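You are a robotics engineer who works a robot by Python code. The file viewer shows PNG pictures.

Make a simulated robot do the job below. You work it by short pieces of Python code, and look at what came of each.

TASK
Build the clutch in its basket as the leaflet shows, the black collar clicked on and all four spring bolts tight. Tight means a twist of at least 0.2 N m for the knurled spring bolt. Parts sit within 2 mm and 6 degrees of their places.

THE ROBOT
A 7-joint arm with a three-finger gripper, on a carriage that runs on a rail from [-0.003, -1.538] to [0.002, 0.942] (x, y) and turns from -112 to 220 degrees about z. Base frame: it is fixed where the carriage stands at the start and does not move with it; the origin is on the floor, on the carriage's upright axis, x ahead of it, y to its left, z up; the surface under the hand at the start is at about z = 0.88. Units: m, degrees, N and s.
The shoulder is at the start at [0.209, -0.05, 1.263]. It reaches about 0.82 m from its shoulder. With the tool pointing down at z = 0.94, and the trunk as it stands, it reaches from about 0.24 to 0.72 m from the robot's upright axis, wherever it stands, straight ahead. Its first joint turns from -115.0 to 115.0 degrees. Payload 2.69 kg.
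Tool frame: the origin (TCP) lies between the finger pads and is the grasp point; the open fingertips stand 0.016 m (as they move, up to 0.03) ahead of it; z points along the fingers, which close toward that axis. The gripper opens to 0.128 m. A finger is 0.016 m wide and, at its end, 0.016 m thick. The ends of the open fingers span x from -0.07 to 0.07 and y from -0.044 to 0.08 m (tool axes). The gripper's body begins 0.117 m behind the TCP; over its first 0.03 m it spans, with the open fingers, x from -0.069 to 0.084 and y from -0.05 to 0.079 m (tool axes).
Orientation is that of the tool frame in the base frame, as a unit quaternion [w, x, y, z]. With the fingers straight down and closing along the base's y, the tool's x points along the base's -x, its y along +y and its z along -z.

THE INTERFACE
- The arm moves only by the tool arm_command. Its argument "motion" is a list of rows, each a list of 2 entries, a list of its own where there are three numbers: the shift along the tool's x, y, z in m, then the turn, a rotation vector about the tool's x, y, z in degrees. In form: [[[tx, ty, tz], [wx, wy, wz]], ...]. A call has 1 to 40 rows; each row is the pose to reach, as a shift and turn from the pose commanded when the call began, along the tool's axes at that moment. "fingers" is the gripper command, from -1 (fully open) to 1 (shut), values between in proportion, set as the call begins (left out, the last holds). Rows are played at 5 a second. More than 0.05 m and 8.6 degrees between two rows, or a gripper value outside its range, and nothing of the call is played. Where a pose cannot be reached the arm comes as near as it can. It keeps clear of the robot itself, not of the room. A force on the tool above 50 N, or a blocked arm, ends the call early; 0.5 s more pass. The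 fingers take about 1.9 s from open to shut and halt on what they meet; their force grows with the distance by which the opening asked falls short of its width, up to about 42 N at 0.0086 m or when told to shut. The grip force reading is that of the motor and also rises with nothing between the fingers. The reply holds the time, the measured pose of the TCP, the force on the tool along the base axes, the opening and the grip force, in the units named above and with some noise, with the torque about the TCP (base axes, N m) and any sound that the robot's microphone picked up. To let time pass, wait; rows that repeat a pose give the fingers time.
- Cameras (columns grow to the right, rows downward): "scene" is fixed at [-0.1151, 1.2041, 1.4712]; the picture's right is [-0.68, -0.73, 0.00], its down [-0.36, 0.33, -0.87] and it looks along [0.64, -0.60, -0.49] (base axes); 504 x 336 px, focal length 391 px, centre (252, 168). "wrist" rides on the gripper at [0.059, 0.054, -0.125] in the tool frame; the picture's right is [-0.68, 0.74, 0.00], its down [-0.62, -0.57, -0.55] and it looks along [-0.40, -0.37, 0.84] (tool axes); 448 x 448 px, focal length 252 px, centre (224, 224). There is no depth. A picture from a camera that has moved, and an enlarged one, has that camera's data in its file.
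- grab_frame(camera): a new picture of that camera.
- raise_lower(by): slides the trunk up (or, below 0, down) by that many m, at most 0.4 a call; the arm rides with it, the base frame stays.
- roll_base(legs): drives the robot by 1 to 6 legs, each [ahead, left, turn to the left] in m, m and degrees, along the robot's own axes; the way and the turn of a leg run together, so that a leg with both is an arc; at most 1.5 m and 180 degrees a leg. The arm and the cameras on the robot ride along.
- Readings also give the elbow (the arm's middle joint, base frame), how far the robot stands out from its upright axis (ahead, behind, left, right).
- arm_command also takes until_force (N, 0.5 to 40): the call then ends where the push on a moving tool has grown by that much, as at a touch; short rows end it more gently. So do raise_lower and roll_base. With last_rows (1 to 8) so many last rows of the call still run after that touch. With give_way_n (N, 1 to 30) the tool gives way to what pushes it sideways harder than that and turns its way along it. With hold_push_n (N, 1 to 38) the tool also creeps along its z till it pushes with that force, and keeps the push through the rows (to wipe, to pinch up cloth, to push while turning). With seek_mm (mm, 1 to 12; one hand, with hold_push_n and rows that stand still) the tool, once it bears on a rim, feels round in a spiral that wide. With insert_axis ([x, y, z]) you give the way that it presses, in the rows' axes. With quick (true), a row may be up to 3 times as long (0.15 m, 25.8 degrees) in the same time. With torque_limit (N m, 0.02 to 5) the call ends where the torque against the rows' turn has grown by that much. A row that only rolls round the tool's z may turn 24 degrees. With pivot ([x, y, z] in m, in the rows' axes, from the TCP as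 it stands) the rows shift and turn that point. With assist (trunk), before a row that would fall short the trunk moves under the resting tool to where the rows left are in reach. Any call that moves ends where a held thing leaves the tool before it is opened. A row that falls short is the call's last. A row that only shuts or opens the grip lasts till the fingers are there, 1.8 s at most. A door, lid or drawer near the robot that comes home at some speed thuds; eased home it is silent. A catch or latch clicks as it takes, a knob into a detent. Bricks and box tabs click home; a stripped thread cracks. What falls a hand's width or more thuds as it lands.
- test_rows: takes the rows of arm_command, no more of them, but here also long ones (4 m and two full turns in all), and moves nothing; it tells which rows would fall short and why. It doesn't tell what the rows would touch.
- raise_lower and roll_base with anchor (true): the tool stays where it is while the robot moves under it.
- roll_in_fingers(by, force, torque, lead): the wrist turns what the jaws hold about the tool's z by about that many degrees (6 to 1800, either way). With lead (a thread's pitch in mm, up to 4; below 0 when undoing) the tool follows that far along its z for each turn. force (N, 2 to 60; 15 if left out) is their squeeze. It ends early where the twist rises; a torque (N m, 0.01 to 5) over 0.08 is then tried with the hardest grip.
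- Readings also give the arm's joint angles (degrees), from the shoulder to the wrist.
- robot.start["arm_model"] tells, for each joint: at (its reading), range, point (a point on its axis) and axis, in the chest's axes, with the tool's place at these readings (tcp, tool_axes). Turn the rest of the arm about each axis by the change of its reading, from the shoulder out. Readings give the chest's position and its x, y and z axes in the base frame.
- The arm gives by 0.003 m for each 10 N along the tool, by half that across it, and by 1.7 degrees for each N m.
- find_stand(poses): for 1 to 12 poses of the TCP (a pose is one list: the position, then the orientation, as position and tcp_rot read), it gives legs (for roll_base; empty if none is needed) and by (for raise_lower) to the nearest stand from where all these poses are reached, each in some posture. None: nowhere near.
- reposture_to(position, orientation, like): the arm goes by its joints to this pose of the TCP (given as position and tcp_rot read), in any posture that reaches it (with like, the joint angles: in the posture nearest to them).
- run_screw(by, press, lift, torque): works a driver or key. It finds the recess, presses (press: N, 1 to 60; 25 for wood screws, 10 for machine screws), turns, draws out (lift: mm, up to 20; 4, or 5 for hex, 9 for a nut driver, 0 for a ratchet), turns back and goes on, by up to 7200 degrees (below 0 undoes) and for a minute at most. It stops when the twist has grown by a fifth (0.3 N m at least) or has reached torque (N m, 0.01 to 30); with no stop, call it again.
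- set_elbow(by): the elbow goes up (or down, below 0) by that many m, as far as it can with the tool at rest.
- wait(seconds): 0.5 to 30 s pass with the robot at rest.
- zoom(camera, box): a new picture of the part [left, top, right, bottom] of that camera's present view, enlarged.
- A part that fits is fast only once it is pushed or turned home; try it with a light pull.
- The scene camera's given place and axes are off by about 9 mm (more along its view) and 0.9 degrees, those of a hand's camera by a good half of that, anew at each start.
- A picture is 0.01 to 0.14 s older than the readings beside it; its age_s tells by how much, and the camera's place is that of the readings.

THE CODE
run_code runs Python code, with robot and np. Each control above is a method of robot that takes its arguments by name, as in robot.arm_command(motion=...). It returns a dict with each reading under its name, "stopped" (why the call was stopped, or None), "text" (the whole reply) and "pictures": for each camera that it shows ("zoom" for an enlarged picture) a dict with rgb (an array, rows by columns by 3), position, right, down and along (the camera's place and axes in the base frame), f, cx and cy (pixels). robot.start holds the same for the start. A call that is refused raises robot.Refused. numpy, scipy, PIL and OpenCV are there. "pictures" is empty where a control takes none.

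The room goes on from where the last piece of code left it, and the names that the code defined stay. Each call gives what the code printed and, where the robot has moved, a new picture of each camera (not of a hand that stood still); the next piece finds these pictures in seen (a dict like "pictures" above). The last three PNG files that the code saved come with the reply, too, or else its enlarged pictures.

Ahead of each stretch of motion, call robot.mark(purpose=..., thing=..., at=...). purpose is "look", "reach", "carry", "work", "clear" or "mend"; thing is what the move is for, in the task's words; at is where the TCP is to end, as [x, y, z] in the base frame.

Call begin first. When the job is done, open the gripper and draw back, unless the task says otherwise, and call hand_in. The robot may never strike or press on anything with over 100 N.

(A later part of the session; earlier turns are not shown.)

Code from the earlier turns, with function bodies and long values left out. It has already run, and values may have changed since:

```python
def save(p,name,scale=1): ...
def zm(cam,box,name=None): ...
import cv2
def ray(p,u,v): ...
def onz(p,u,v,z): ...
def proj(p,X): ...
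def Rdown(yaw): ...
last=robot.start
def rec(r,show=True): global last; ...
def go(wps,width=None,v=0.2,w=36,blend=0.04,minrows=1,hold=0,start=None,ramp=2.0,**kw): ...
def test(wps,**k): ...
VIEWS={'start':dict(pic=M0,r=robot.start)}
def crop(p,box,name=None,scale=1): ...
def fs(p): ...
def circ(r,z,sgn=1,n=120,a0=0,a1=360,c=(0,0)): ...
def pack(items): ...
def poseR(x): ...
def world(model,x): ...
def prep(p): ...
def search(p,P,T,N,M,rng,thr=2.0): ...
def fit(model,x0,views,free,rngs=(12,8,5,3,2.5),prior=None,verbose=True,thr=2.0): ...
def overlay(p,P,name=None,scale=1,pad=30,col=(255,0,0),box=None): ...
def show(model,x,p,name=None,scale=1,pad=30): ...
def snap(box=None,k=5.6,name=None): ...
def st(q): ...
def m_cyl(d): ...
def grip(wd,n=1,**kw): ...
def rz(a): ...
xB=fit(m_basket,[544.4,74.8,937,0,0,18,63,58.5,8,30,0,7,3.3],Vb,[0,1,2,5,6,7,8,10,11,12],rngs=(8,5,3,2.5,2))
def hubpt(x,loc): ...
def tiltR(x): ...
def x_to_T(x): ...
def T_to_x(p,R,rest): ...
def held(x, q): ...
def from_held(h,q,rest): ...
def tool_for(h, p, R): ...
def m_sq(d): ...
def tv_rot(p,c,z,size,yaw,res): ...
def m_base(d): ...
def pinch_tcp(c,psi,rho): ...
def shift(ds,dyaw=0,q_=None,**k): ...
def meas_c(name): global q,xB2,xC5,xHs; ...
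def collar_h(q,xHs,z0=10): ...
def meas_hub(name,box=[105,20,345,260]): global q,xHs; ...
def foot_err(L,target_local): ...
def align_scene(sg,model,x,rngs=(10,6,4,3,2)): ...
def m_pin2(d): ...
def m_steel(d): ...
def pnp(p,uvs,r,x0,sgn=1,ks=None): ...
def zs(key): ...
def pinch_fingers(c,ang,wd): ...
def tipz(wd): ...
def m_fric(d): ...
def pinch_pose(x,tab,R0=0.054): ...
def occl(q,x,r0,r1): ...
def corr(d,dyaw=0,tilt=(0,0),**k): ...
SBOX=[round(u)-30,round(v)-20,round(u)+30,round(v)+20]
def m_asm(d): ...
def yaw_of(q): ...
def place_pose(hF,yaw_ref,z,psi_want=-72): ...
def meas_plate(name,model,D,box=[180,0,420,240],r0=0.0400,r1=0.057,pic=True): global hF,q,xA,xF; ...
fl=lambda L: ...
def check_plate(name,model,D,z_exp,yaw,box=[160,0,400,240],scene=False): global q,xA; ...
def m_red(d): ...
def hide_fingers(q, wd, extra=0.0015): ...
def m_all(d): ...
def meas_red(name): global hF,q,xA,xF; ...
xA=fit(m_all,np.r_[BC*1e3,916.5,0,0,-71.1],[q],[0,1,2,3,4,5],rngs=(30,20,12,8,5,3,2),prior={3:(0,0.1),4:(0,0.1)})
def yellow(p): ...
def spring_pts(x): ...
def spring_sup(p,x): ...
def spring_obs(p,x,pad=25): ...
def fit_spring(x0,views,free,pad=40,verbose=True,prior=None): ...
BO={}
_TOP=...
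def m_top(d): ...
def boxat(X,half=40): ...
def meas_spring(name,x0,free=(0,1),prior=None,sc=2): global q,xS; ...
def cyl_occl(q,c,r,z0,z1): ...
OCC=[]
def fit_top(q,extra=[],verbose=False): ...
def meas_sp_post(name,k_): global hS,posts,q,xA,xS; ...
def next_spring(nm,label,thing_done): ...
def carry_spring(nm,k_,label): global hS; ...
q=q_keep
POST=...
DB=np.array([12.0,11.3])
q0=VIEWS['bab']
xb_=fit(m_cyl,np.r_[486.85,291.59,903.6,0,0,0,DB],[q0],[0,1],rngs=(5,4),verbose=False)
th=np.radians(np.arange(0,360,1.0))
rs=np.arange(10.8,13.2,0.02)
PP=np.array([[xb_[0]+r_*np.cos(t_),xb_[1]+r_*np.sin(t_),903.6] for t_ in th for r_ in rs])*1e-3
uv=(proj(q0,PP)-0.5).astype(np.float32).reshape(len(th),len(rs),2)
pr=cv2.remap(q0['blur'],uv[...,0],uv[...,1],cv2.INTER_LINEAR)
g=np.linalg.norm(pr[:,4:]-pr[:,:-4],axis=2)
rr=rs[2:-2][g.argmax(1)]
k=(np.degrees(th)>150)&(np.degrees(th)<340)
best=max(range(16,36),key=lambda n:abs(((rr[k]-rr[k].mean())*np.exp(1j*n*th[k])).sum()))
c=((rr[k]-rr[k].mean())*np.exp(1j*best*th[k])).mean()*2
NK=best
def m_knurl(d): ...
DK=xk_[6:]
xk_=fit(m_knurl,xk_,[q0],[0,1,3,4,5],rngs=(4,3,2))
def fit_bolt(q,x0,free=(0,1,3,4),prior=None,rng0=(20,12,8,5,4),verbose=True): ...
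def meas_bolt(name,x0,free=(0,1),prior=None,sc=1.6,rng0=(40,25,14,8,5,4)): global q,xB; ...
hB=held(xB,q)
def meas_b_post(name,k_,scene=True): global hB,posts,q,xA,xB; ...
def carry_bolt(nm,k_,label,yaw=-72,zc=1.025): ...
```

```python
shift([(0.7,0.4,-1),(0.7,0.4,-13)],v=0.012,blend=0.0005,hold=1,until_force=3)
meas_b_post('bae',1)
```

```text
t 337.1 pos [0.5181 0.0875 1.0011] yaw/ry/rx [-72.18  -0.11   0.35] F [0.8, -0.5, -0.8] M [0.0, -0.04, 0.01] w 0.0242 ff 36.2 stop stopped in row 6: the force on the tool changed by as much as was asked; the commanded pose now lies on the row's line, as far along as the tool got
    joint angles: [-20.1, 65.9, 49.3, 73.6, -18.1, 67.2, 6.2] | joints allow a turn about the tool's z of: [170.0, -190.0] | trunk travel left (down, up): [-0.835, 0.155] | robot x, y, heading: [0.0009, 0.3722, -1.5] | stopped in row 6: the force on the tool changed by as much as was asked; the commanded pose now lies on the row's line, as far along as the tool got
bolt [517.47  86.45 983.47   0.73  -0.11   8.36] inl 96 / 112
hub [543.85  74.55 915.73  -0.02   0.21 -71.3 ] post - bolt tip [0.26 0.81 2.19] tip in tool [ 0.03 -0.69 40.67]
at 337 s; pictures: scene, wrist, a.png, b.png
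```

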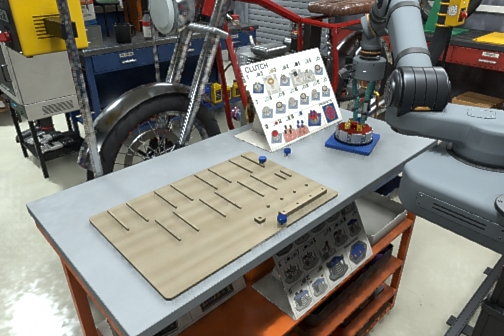

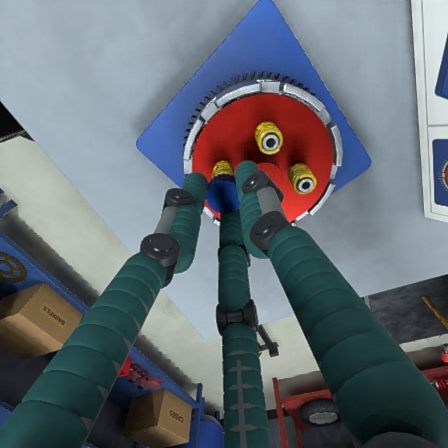

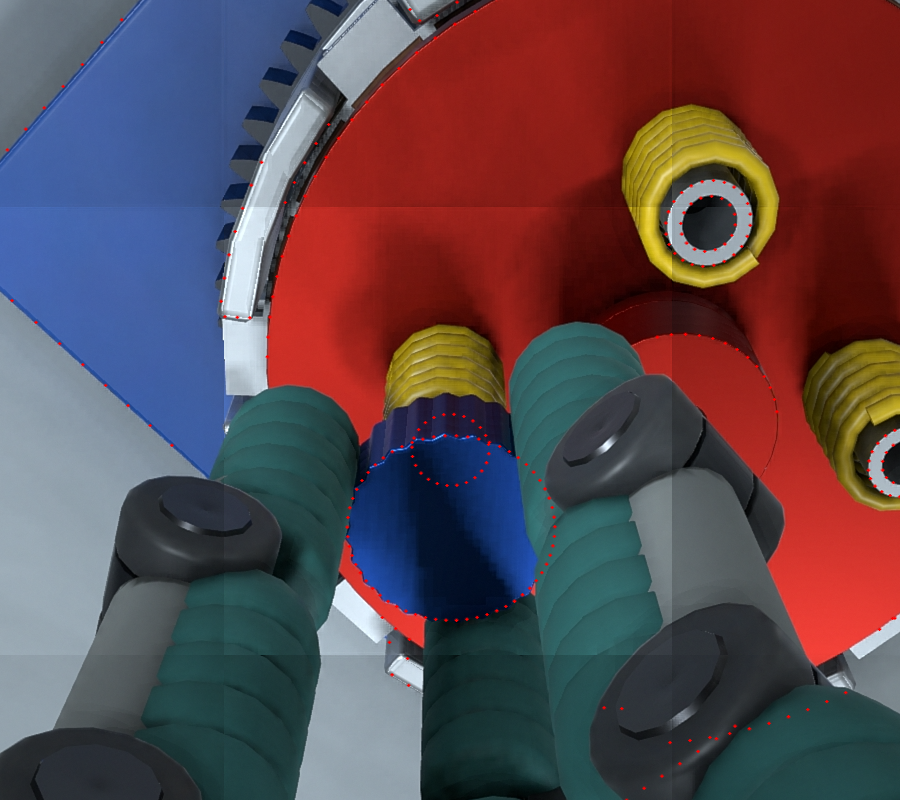

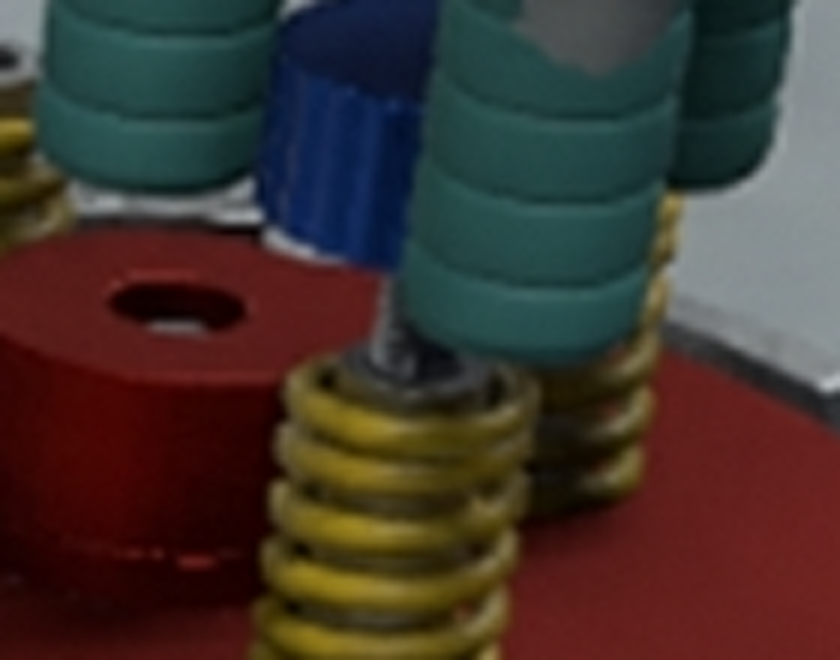

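```python
robot.mark(purpose='work',thing='spring bolt 1',at=(q['pt']+[0,0,-0.003]).tolist())
r=rec(robot.arm_command(motion=[[[0,0,0],[0,0,0]]]*2,hold_push_n=5,seek_mm=2))
meas_b_post('baf',1)
```

```text
t 352.8 pos [0.5172 0.0889 0.9949] yaw/ry/rx [-73.17  -0.53  -0.82] F [0.9, -1.1, -0.2] M [0.02, 0.07, 0.06] w 0.0242 ff 35.6 stop stopped in row 2: it sank and bears again, or is held from two sides; the commanded pose is now the measured one
    mean force: [-1.3, 0.56, 4.45] | joint angles: [-20.9, 66.6, 48.8, 76.3, -17.3, 63.2, 8.9] | joints allow a turn about the tool's z of: [170.0, -190.0] | the tool went since the first touch: [-0.0008, 0.0016, -0.0003] | trunk travel left (down, up): [-0.835, 0.155] | robot x, y, heading: [0.0009, 0.3723, -1.5] | stopped in row 2: it sank and bears again, or is held from two sides; the commanded pose is now the measured one
bolt [517.14  88.69 977.1   -0.51  -0.21   7.42] inl 92 / 112
hub [544.04  75.3  916.58  -0.44   0.12 -71.3 ] post - bolt tip [0.67 0.15 9.27] tip in tool [ 0.03 -0.75 40.67]
at 353 s; pictures: scene, wrist, a.png, b.png
```

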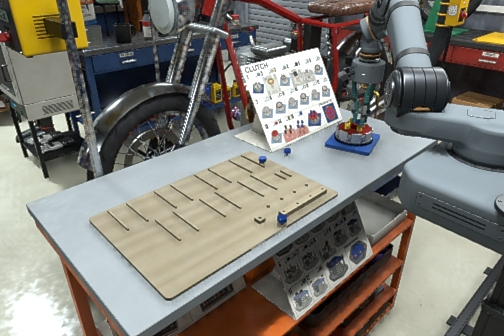

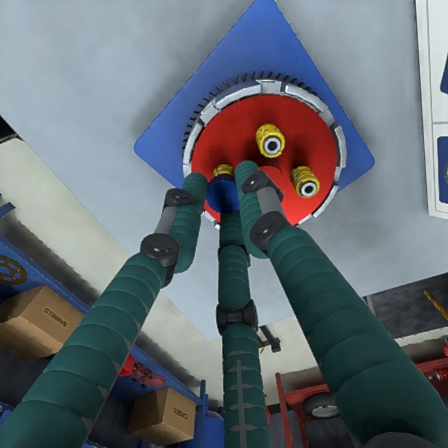

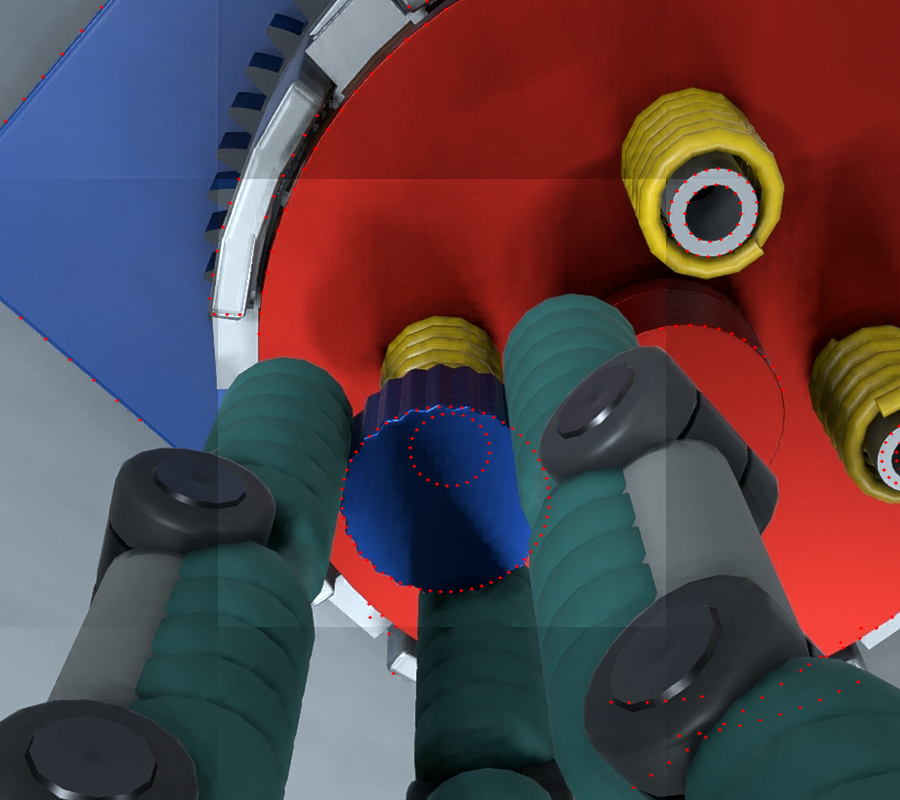

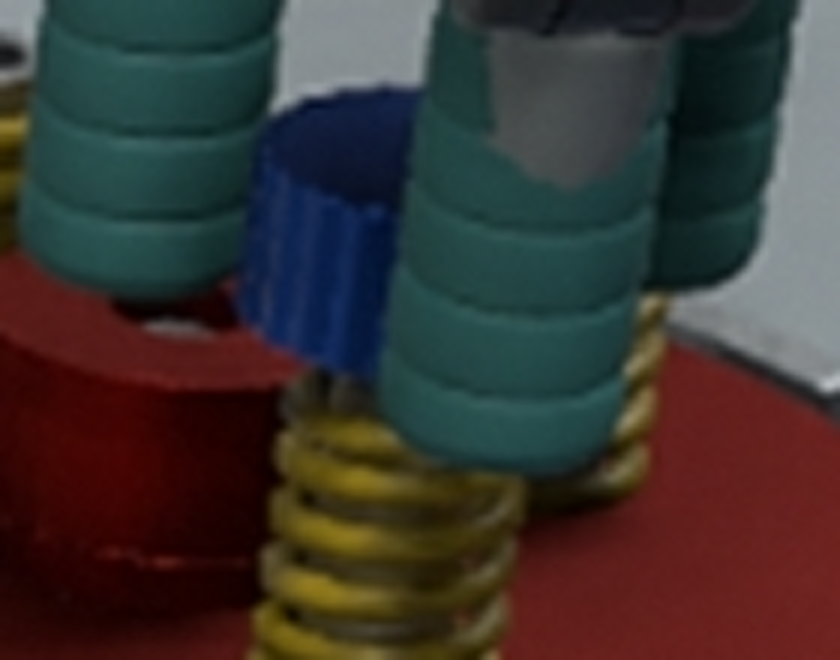

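```python
r=rec(robot.roll_in_fingers(by=1440,force=15,torque=0.3,lead=1.0))
print(r['text'])
def meas_head(name,k_,z0=975.5,scene=True):
    global q,xB,xA,posts
    q=snap([104,60,344,300],name=name)
    xA,posts,P=fit_top(q,[cyl_occl(q,POST[k_][:2]*1e-3,0.0135,0.964,0.978)])
    q['vis']=hide_fingers(q,last['width'],0.0005)
    xB=fit_bolt(q,np.r_[posts[k_][:2],z0,0,0,0,DK],(0,1,2,3,4),prior={0:(posts[k_][0],0.15),1:(posts[k_][1],0.15),3:(0,1),4:(0,1)},rng0=(16,10,6,4)); del q['vis']
    print('hub',xA.round(2),'head top - post top',(xB[:3]-posts[k_]).round(2),'head top - TCP',(xB[:3]-q['pt']*1e3).round(2))
    c=proj(q,posts[k_][None]*1e-3)[0]
    overlay(q,np.vstack([P,world(m_cyl,xB)[0][:60]]),'a.png',scale=1.0,box=[c[0]-450,c[1]-450,c[0]+450,c[1]+350])
    if scene:
        sg=fs(zm('scene',SBOX)); VIEWS[name+'s']=sg; c=proj(sg,POST[k_][None]*1e-3)[0]; crop(sg,[c[0]-90,c[1]-60,c[0]+90,c[1]+60],'b.png',5)
meas_head('bag',1)
```

```text
t 427.1 pos [0.5187 0.088  0.9904] yaw/ry/rx [-57.49  -0.49  -0.53] F [-0.3, 1.1, -0.8] M [0.01, 0.02, 0.02] w 0.0374 ff 0.1 stop the twist at the wrist rose to the torque asked for
    mean force: [-0.03, -0.49, 0.06] | joint angles: [3.5, 36.5, 40.5, 95.5, -13.6, 50.6, 2.8] | trunk travel left (down, up): [-0.835, 0.155] | robot x, y, heading: [0.0009, 0.3722, -1.5] | fingers rolled: 1110.0 | strokes: 9 | stopped: the twist at the wrist rose to the torque asked for
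time: 427.1
position: [0.5187, 0.088, 0.9904]
tcp_rot: [0.006, 0.481, 0.877, -0.002]
contact_force: [-0.3, 1.1, -0.8]
mean force: [-0.03, -0.49, 0.06]
moment: [0.01, 0.02, 0.02]
width: 0.0374
finger_force: 0.1
joint angles: [3.5, 36.5, 40.5, 95.5, -13.6, 50.6, 2.8]
elbow: [0.379, 0.2143, 1.4133]
trunk travel left (down, up): [-0.835, 0.155]
robot x, y, heading: [0.0009, 0.3722, -1.5]
stands out: [0.595, 0.218, 0.782, 2.123]
chest position: [0.0012, 0.3717, 1.2185]
chest axes: [[0.9997, -0.0259, 0.0], [0.0259, 0.9997, 0.0], [0.0, 0.0, 1.0]]
fingers rolled: 1110.0
strokes: 9
stopped: the twist at the wrist rose to the torque asked for
bolt [518.12  87.87 975.31   0.16   0.19  -1.52] inl 187 / 236
hub [544.06  75.24 916.39  -0.08   0.25 -71.26] head top - post top [ 0.11 -0.39 11.59] head top - TCP [ -0.33  -0.63 -15.1 ]
at 427 s; pictures: scene, wrist, a.png, b.png
```

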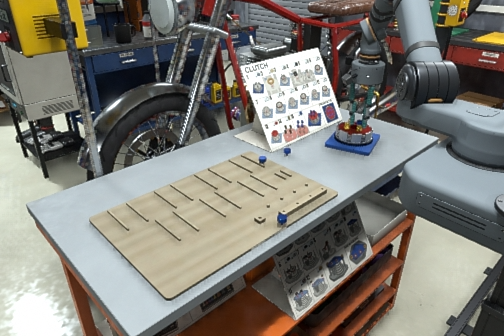

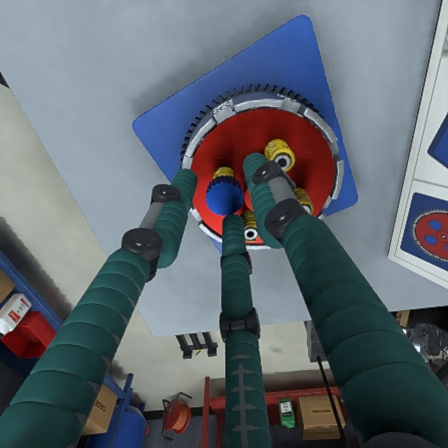

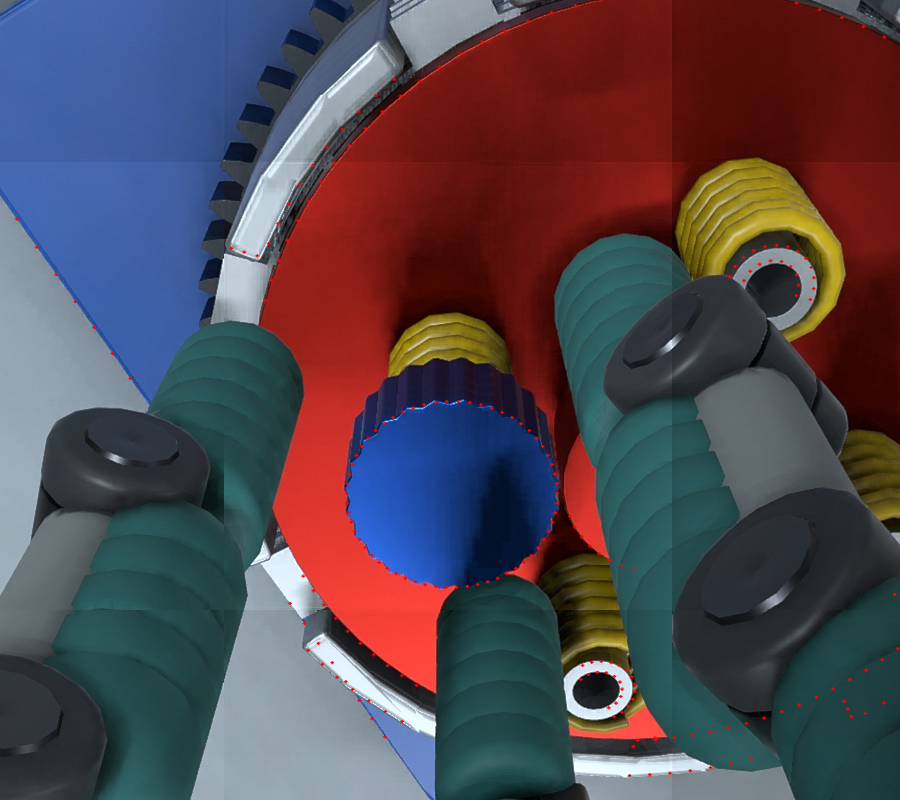

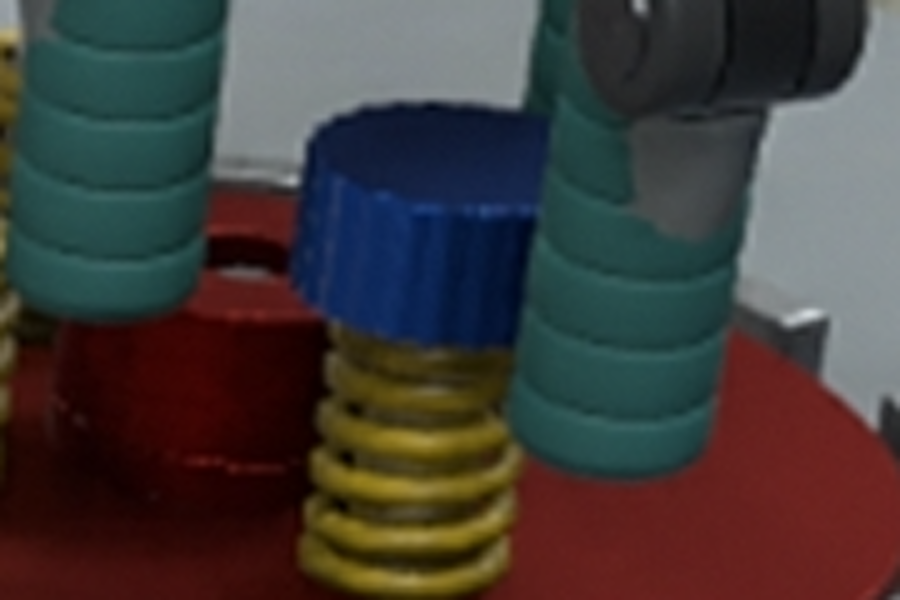

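```python
_hp=(np.hypot(_TOP[0][:,0],_TOP[0][:,1])<0.04)&(_TOP[0][:,2]>0.045)
def m_top2(d):
    R=rz(d[0]); P,T,N,M=[a.copy() for a in _TOP]
    for a in (P,T,N): a[_hp]=a[_hp]@R.T
    P[_hp,:2]+=np.array(d[1:3])*1e-3
    return [P,T,N,M]
HUBREL=np.zeros(3); DONE=[1]
def fit_top(q,extra=[],verbose=False):
    global HUBREL
    vs=[hide_fingers(q,last['width']),cyl_occl(q,[0.5439,0.0747],0.0135,0.941,0.9555)]+extra+[cyl_occl(q,*o) for o in OCC]+[cyl_occl(q,POST[k_][:2]*1e-3,0.0135,0.9645,0.976) for k_ in DONE]
    vo=occl(q,np.r_[543.9,74.7,939.0,0,0,0],0,0.054)
    def vis(P,uv):
        ok=vo(P,uv)|(P[:,2]>0.936)
        for v in vs: ok&=v(P,uv)
        return ok
    q['vis']=vis
    pr={3:(0,0.15),4:(0,0.15),6:(HUBREL[0],2.0),7:(0,0.15),8:(0,0.15)}
    xA=fit(m_top2,np.r_[543.9,74.7,916.5,0,0,-71.2,HUBREL],[q],[0,1,2,3,4,5],rngs=(30,20,12),prior=pr,verbose=False)
    xA=fit(m_top2,xA,[q],[0,1,2,3,4,5,6,7,8],rngs=(14,8,5,3,2),prior=pr,verbose=verbose)
    P,T,N,M=world(m_top2,xA); face=((np.array(q['position'])-P)*N).sum(1)>0; k=vis(P,None)&((M==0)|((M==1)&face)|((M==-1)&~face)); del q['vis']
    posts=[xA[:3]+poseR(xA)@[29.28*np.cos(a)+xA[7],29.28*np.sin(a)+xA[8],47.24] for a in np.radians(135+xA[6]+90*np.arange(4))]
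    print('post points seen',int((k&_hp).sum()))
    if (k&_hp).sum()>15: HUBREL=xA[6:9].copy()
    return xA,posts,P[k]
xA,posts,P=fit_top(q,verbose=True); print(np.array(posts).round(1))
c=proj(q,posts[1][None]*1e-3)[0]; overlay(q,P,'a.png',scale=1.0,box=[c[0]-450,c[1]-450,c[0]+450,c[1]+350])
p=VIEWS['sCa']; f0=dict(p); s_=p['f']/252; 
for u,v in ((387,146),(408,310)): print('leaflet edge',onz(p,(u-224)*s_+p['cx'],(v-224)*s_+p['cy'],0.882))
```

```text
fit [544.25  75.15 916.04  -0.11  -0.02 -70.74  -1.27   0.23  -0.05] 
 +- [0.02 0.03 0.05 0.04 0.04 0.04 0.07 0.04 0.05] n [223] inl 177 med 0.34
post points seen 50
[[557.6 101.1 963.2]
 [518.2  88.3 963.2]
 [531.   48.9 963.3]
 [570.4  61.7 963.3]]
leaflet edge [0.6867 0.3422 0.882 ]
leaflet edge [0.6898 0.1293 0.882 ]
at 427 s; pictures: a.png
```

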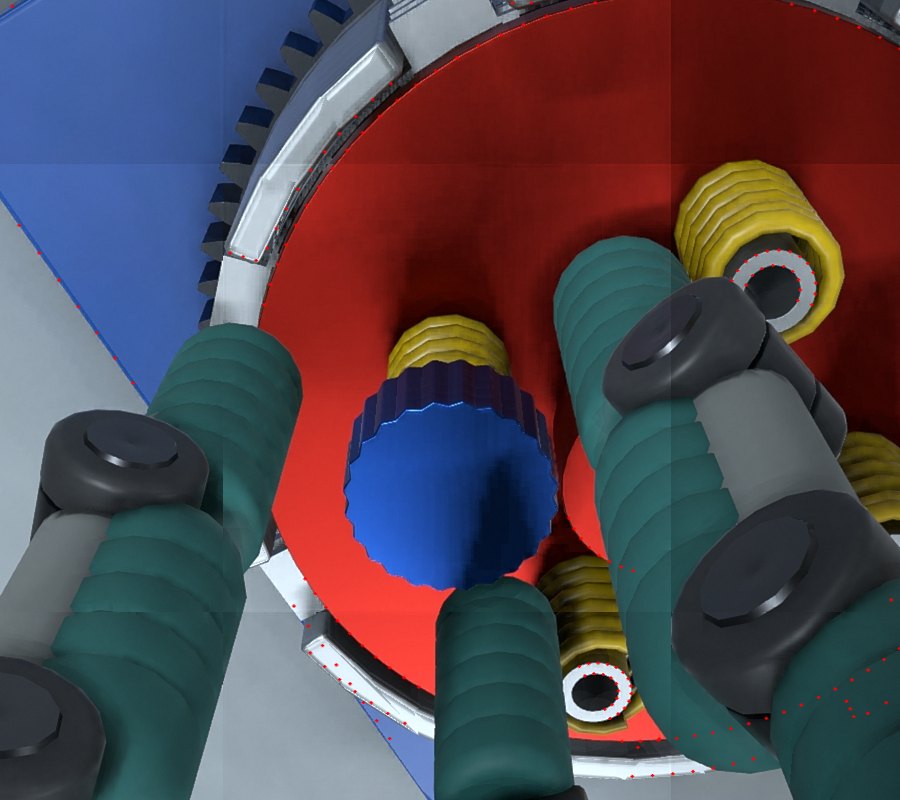

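```python
POST={k_:np.array([544.0+29.28*np.cos(np.radians(63.0+90*k_)),74.8+29.28*np.sin(np.radians(63.0+90*k_)),963.6]) for k_ in range(4)}
BO['b'][:2]=[638.2,319.4]; BO['c'][:2]=[639.6,434.0]
def next_bolt(nm,label,done,yaw,wd=0.038):
    p0,R0=st(q)
    Ph=np.r_[BO[nm][:2]*1e-3,BO[nm][2]*1e-3+0.0435]; Rp=Rdown(yaw)
    robot.mark(purpose='reach',thing=label,at=[*Ph[:2],Ph[2]-0.025])
    d=(Ph-p0)[:2]; d=d/np.linalg.norm(d)
    wps=[(p0+[0,0,0.034],R0),(np.r_[Ph[:2]-0.045*d,1.015],Rp),(Ph,Rp)]
    t=test(wps,start=(p0,R0),w=40)
    if 'every row' not in t: print(t); return
    go(wps,start=(p0,R0),width=wd,v=0.2,w=40,hold=1,blend=0.012,ramp=3)
    meas_bolt('b'+nm+'a',BO[nm]); print('meas-cmd',((q['pt']-Ph)*1e3).round(1))
    save(fs(zm('scene',SBOX)),'b.png',1.5)
p0,R0=st(q)
robot.mark(purpose='clear',thing='spring bolt 1',at=(p0+[0,0,0.025]).tolist())
```

```text
at 427 s; pictures: none, as the robot has not moved
```

```python
def next_bolt(nm,label,yaw,wd=0.038,lift=0.042,width=True):
    p0,R0=st(q)
    Ph=np.r_[BO[nm][:2]*1e-3,BO[nm][2]*1e-3+0.0435]; Rp=Rdown(yaw)
    robot.mark(purpose='reach',thing=label,at=[*Ph[:2],Ph[2]-0.025])
    d=(Ph-p0)[:2]; d=d/np.linalg.norm(d)
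    wps=[(p0+[0,0,lift],R0),(np.r_[Ph[:2]-0.045*d,1.012],Rp),(Ph,Rp)]
    t=test(wps,start=(p0,R0),w=40)
    if 'every row' not in t: print(t); return
    go(wps,start=(p0,R0),width=wd if width else None,v=0.18,w=40,hold=1,blend=0.018,ramp=3.5)
    meas_bolt('b'+nm+'a',BO[nm]); print('meas-cmd',((q['pt']-Ph)*1e3).round(1))
    save(fs(zm('scene',SBOX)),'b.png',1.5)
next_bolt('b','spring bolt 2',-30,width=False)
```

```text
t 430.2 pos [0.6374 0.3186 0.9465] yaw/ry/rx [-30.02   0.03  -0.11] F [0.5, 0.1, -0.1] M [0.0, 0.0, -0.02] w 0.0374 ff 0.0 stop None
    joint angles: [-11.4, 20.4, 50.7, 86.1, -13.3, 50.2, 6.5] | joints allow a turn about the tool's z of: [180.0, -190.0] | trunk travel left (down, up): [-0.835, 0.155] | robot x, y, heading: [0.0009, 0.3722, -1.5]
bolt [636.93 319.07 903.6    0.     0.     7.27] inl 204 / 255
bolt top - TCP [ -0.31  -0.08 -43.48]
meas-cmd [-1.  -0.3 -0. ]
at 430 s; pictures: scene, wrist, a.png, b.png
```

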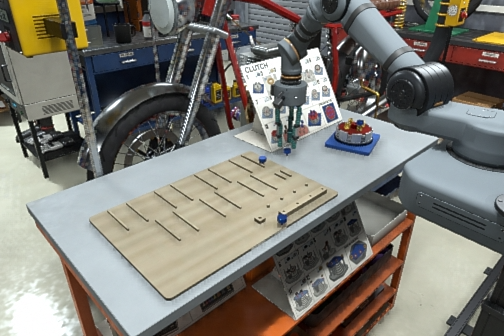

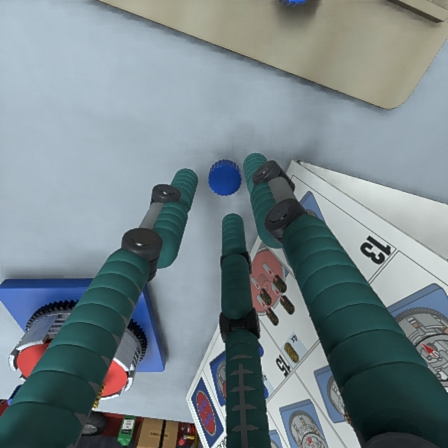

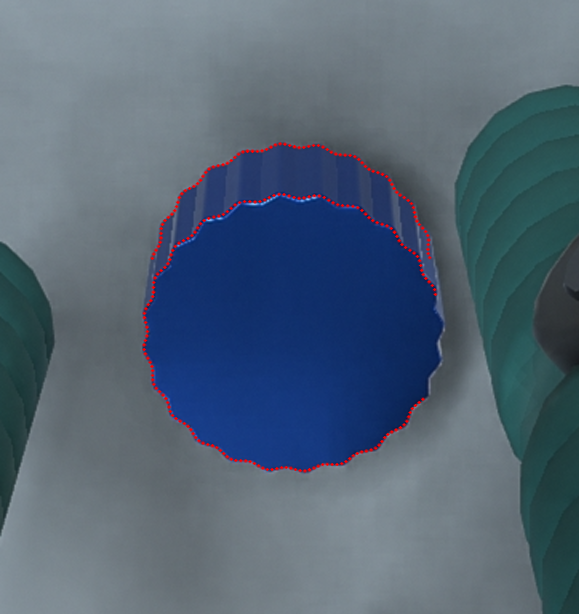

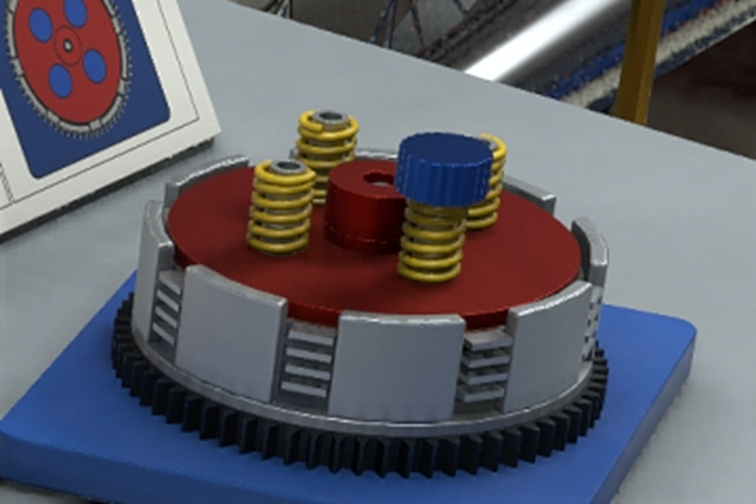

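```python
shift([(-0.7,-0.1,-10),(-0.7,-0.1,-24.8)],v=0.05,blend=0.01,hold=1)
meas_bolt('bbb',xB,sc=1.0)
```

```text
t 431.3 pos [0.6375 0.3203 0.9239] yaw/ry/rx [-30.02   0.14  -0.08] F [-0.8, -0.1, -0.4] M [0.0, 0.02, -0.01] w 0.0374 ff 0.0 stop None
    joint angles: [-11.7, 20.8, 53.9, 86.3, -12.1, 46.3, 7.6] | joints allow a turn about the tool's z of: [180.0, -190.0] | trunk travel left (down, up): [-0.835, 0.155] | robot x, y, heading: [0.0009, 0.3722, -1.5]
bolt [637.89 318.82 903.6    0.     0.     7.4 ] inl 161 / 241
bolt top - TCP [  0.5   -0.86 -19.45]
at 431 s; pictures: scene, wrist, a.png
```

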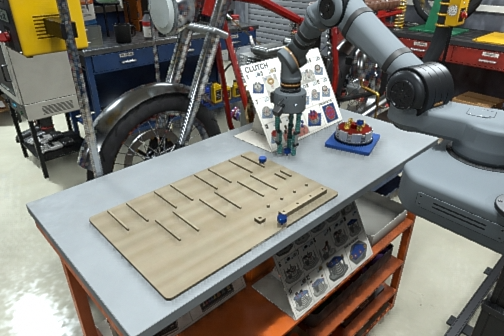

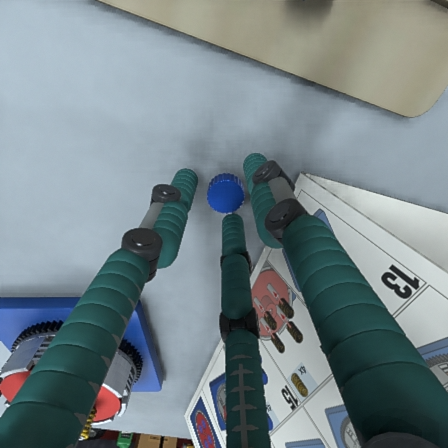

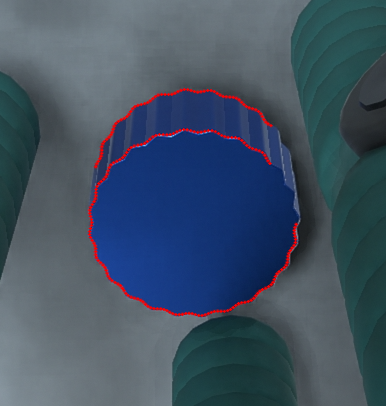

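```python
grip(0.015)
meas_bolt('bbc',np.r_[q['pt'][:2]*1e3,xB[2:]],free=(0,1,3,4),rng0=(12,8,5,4),sc=2.5)
hB=held(xB,q); print('tip in tool',hB[0]*1e3+hB[1]@[0,0,-22.6])
if abs(last['width']-0.0242)<0.001 and np.hypot(*xB[3:5])<4: carry_bolt('b',3,'spring bolt 2',yaw=100)
```

```text
t 432.3 pos [0.6374 0.3204 0.9239] yaw/ry/rx [-30.02   0.03  -0.11] F [-0.1, 0.1, -0.1] M [0.01, -0.02, -0.03] w 0.0245 ff 34.0 stop None
    mean force: [-0.02, -0.07, -0.11] | joint angles: [-11.7, 20.8, 53.9, 86.3, -12.1, 46.3, 7.6] | joints allow a turn about the tool's z of: [180.0, -190.0] | trunk travel left (down, up): [-0.835, 0.155] | robot x, y, heading: [0.0009, 0.3722, -1.5]
bolt [637.03 319.09 903.6    0.67   0.53   3.9 ] inl 92 / 113
bolt top - TCP [ -0.28  -0.7  -19.5 ]
tip in tool [ 0.2603 -0.5529 42.0942]
t 437.3 pos [0.5713 0.0605 1.0091] yaw/ry/rx [99.65  0.1   0.24] F [0.2, -0.1, -0.8] M [-0.01, -0.01, 0.0] w 0.0247 ff 34.4 stop None
    joint angles: [29.5, 0.4, 45.6, 79.2, -17.6, 64.9, -148.8] | joints allow a turn about the tool's z of: [340.0, -20.0] | trunk travel left (down, up): [-0.835, 0.155] | robot x, y, heading: [0.0009, 0.3722, -1.5]
bolt [571.5   61.63 989.49   0.39  -0.7   -1.26] inl 92 / 113
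post points seen 40
hub [544.32  74.13 915.83   0.1    0.06 -70.92  -1.12   0.     0.  ] post - bolt tip [-1.32 -1.05 -3.87] tip in tool [-0.04 -0.88 42.09]
meas-cmd [ 1.5 -0.2 -2.2]
at 437 s; pictures: scene, wrist, a.png, b.png
```

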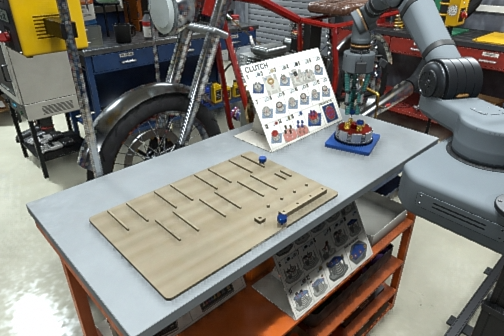

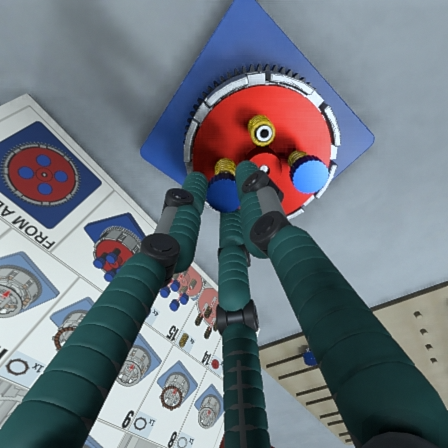

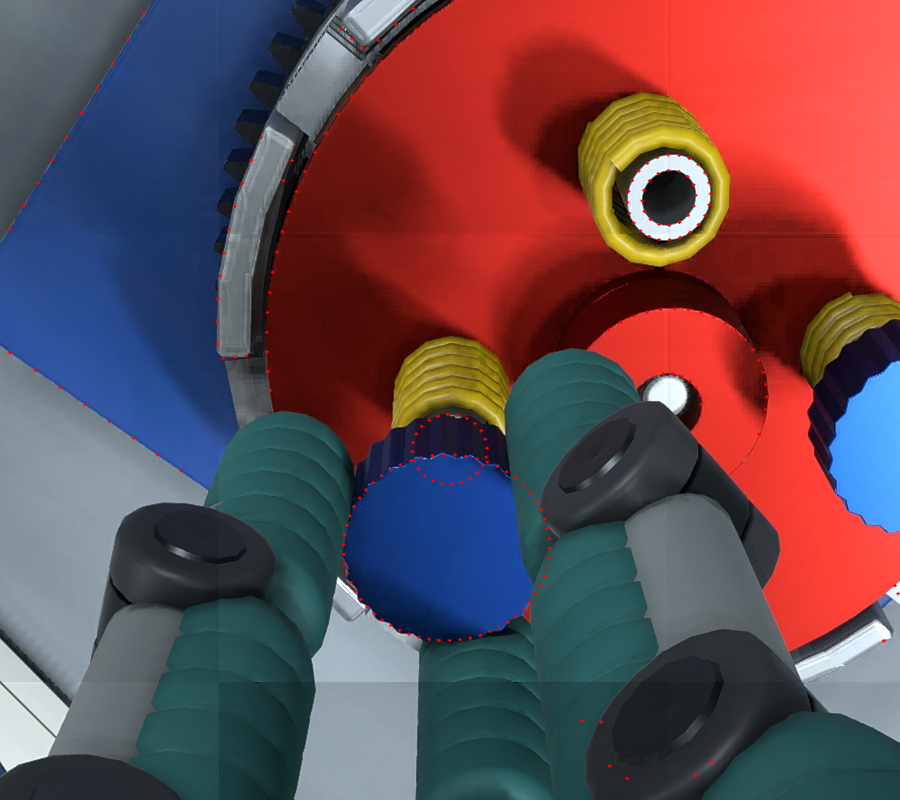

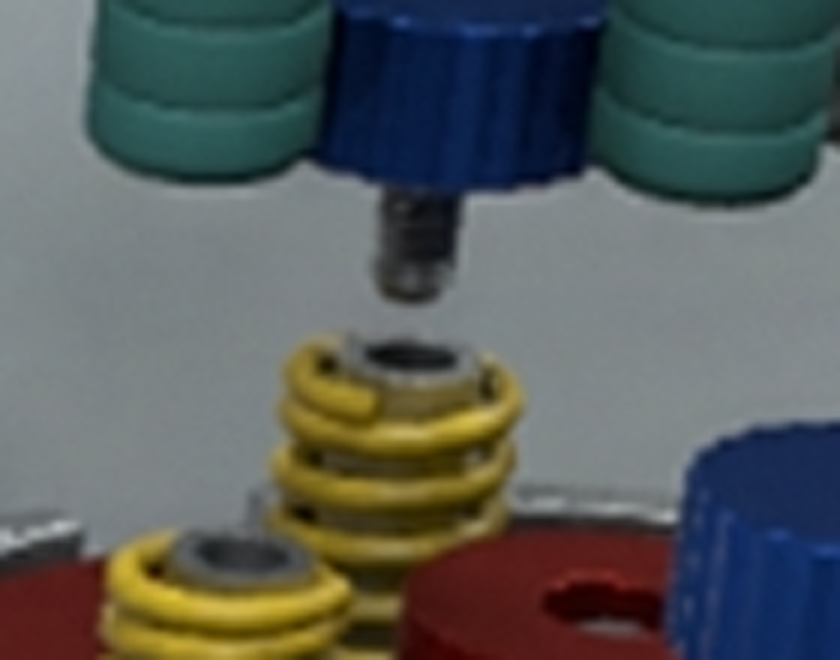

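```python
sg=VIEWS['bbds']; c=proj(sg,POST[3][None]*1e-3)[0]; cc=crop(sg,[c[0]-70,c[1]-60,c[0]+70,c[1]+50],None,6)
def scene_off(cc,tip_uv,hole_uv,k_):
    H=onz(cc,*hole_uv,POST[k_][2]*1e-3); o,d=ray(cc,*tip_uv); los=(H-o)[:2]; los/=np.linalg.norm(los); s=np.array([los[1],-los[0]])
    T=o+d*((H-o)[:2]@los)/(d[:2]@los); print('side dir',s.round(3),'hole - tip sideways',round(((H-T)[:2]@s)*1e3,2),'tip over hole',round((T[2]-H[2])*1e3,2))
scene_off(cc,(410,288),(411,356),3)
crop(cc,[300,150,520,420],'a.png',3)
```

```text
side dir [-0.855 -0.518] hole - tip sideways 0.68 tip over hole 5.0
at 437 s; pictures: a.png
```

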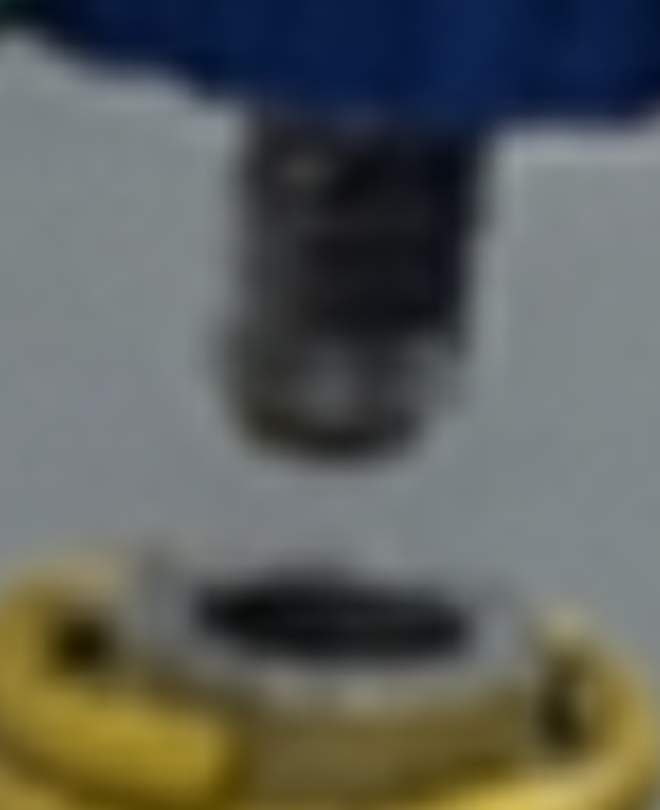

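```python
shift([(-0.1,-0.65,-1.5),(-0.1,-0.65,-16)],v=0.014,blend=0.0005,hold=1,until_force=5)
meas_b_post('bbe',3)
```

```text
t 438.9 pos [0.5697 0.06   1.0045] yaw/ry/rx [99.65  0.1   0.24] F [1.8, 0.1, 0.3] M [0.03, -0.02, -0.03] w 0.0247 ff 34.2 stop stopped in row 6: the force on the tool changed by as much as was asked; the commanded pose now lies on the row's line, as far along as the tool got
    joint angles: [29.6, 0.5, 46.1, 79.7, -17.1, 63.7, -148.5] | joints allow a turn about the tool's z of: [340.0, -20.0] | trunk travel left (down, up): [-0.835, 0.155] | robot x, y, heading: [0.0009, 0.3722, -1.5] | stopped in row 6: the force on the tool changed by as much as was asked; the commanded pose now lies on the row's line, as far along as the tool got
bolt [570.98  59.96 985.02   0.35  -0.72  13.84] inl 100 / 114
post points seen 40
hub [545.18  73.6  916.82   0.09  -0.02 -70.94  -1.14   0.02  -0.02] post - bolt tip [-0.05  0.07  1.62] tip in tool [-0.02 -0.84 42.1 ]
at 439 s; pictures: scene, wrist, a.png, b.png
```

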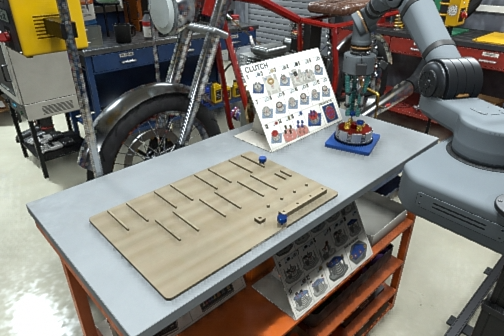

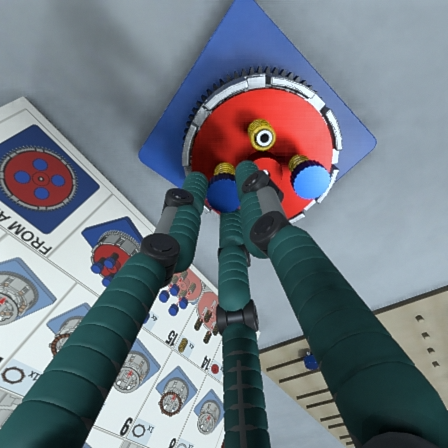

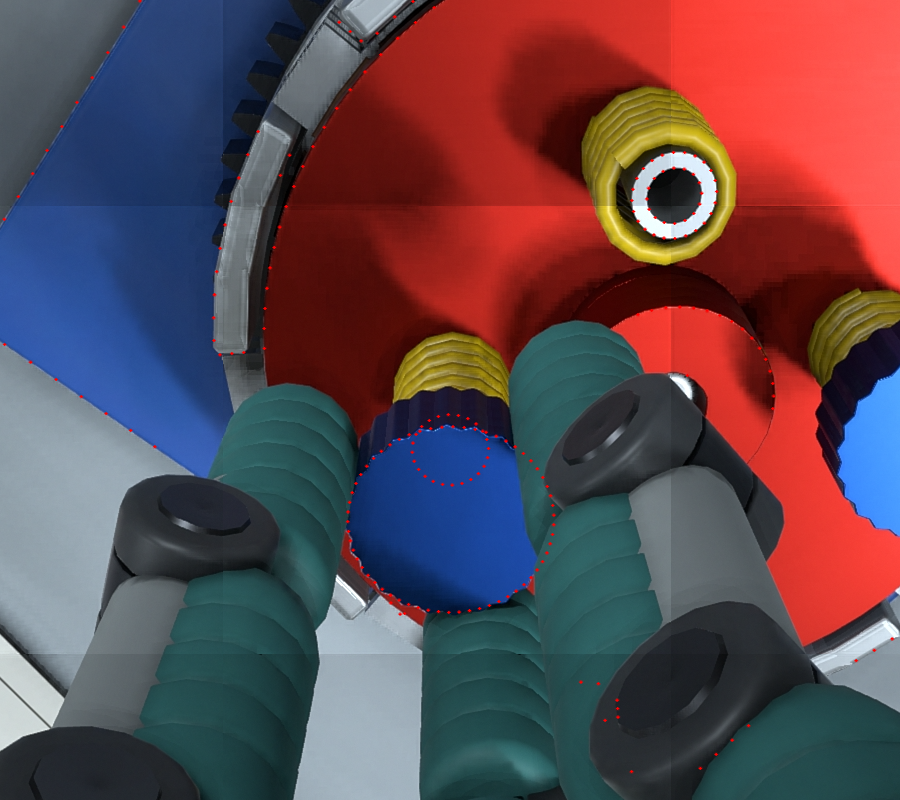

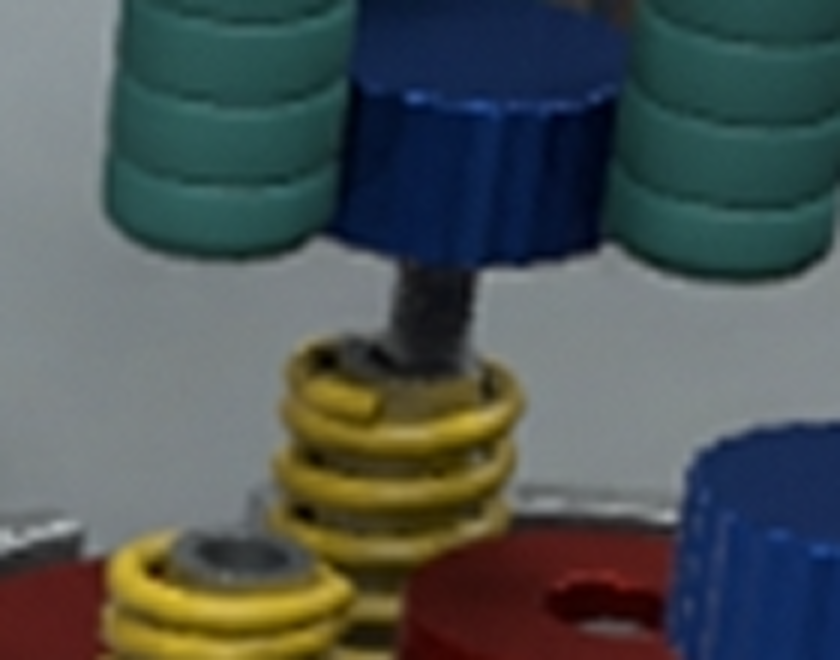

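```python
shift([(0.75,0.4,0.5),(0.75,0.4,-11)],v=0.012,blend=0.0003,hold=1,until_force=5)
meas_b_post('bbf',3)
```

```text
t 440.4 pos [0.5704 0.0607 1.004 ] yaw/ry/rx [99.65  0.1   0.24] F [0.0, 0.6, 0.3] M [0.01, 0.01, 0.01] w 0.0247 ff 33.7 stop stopped in row 5: the force on the tool changed by as much as was asked; the commanded pose now lies on the row's line, as far along as the tool got
    joint angles: [29.6, 0.4, 46.2, 79.8, -17.1, 63.6, -148.5] | joints allow a turn about the tool's z of: [340.0, -20.0] | trunk travel left (down, up): [-0.835, 0.155] | robot x, y, heading: [0.0009, 0.3722, -1.5] | stopped in row 5: the force on the tool changed by as much as was asked; the commanded pose now lies on the row's line, as far along as the tool got
bolt [571.27  60.76 983.91   0.29  -0.69  -1.16] inl 100 / 114
post points seen 40
hub [545.21  74.02 916.35   0.1    0.04 -70.93  -1.35   0.01  -0.02] post - bolt tip [-0.28 -0.37  2.24] tip in tool [-0.01 -0.85 42.1 ]
at 440 s; pictures: scene, wrist, a.png, b.png
```

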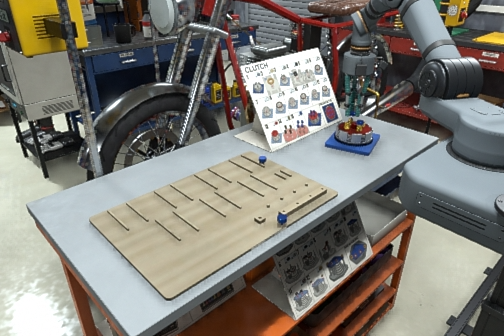

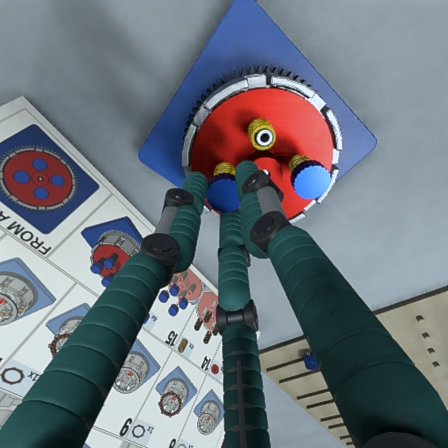

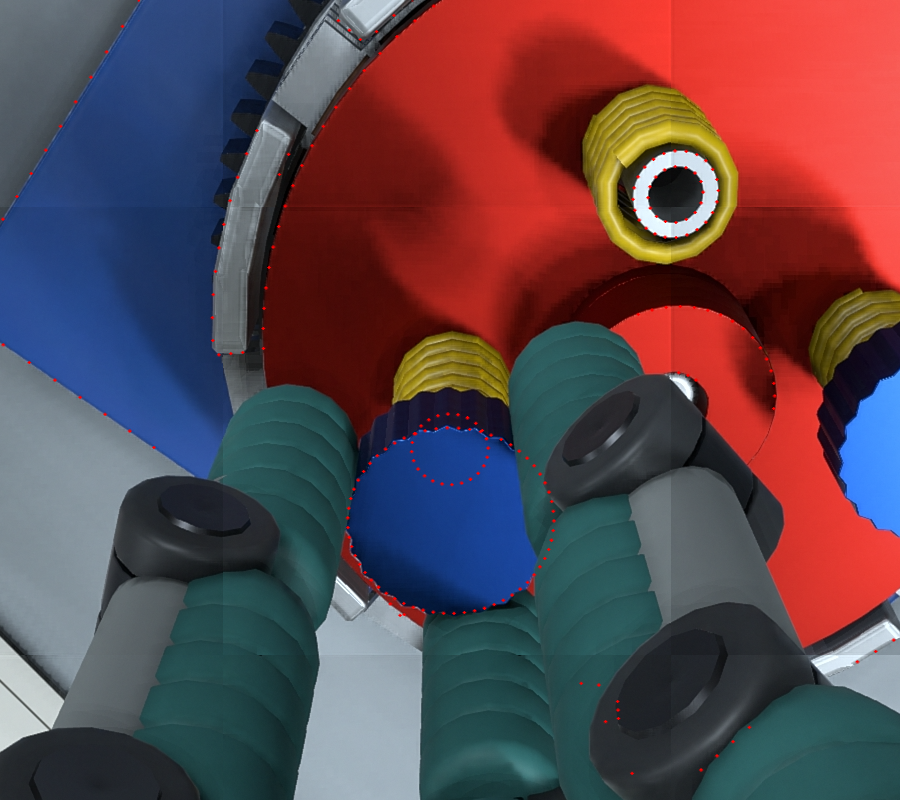

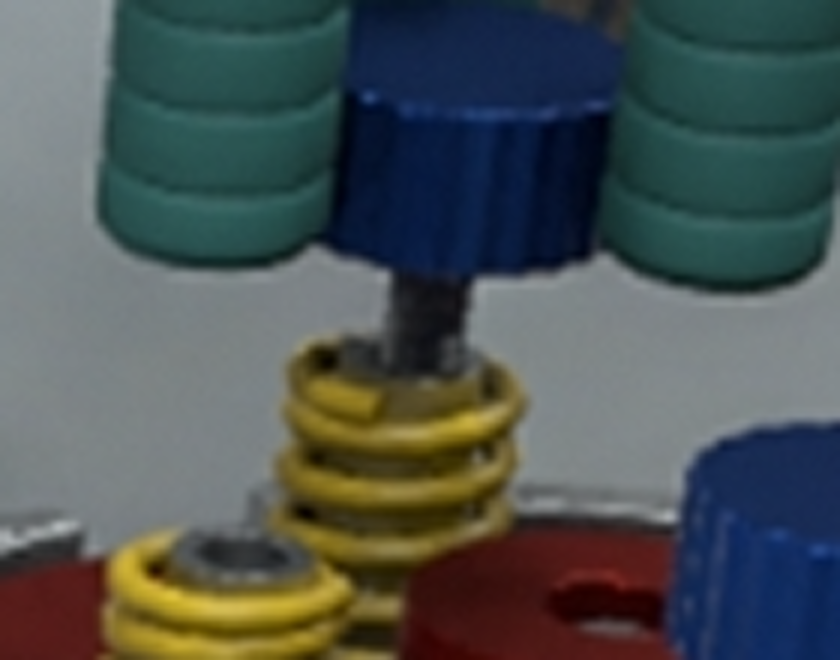

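```python
robot.mark(purpose='work',thing='spring bolt 2',at=(q['pt']+[0,0,-0.007]).tolist())
dt=(q['Rt'].T@np.array([0.8e-3,0.1e-3,0])).tolist()
r=rec(robot.arm_command(motion=[[[0.5*v for v in dt],[0,0,0]]]+[[dt,[0,0,0]]]*7,hold_push_n=6))
meas_b_post('bbg',3)
```

```text
t 442.1 pos [0.5702 0.0603 0.9951] yaw/ry/rx [99.49  0.25  0.06] F [0.7, -0.2, 6.3] M [-0.08, 0.12, 0.02] w 0.0247 ff 34.5 stop None
    mean force: [0.44, 0.18, 3.42] | joint angles: [29.4, 0.5, 47.2, 80.0, -16.9, 62.1, -147.6] | joints allow a turn about the tool's z of: [340.0, -30.0] | trunk travel left (down, up): [-0.835, 0.155] | robot x, y, heading: [0.0009, 0.3722, -1.5]
bolt [570.81  60.41 976.28  -0.04  -0.44  13.7 ] inl 104 / 114
post points seen 40
hub [544.25  73.5  916.88   0.22  -0.03 -71.08  -1.24   0.01  -0.01] post - bolt tip [-0.75 -0.53 10.41] tip in tool [ 0.01 -0.83 42.1 ]
at 442 s; pictures: scene, wrist, a.png, b.png
```

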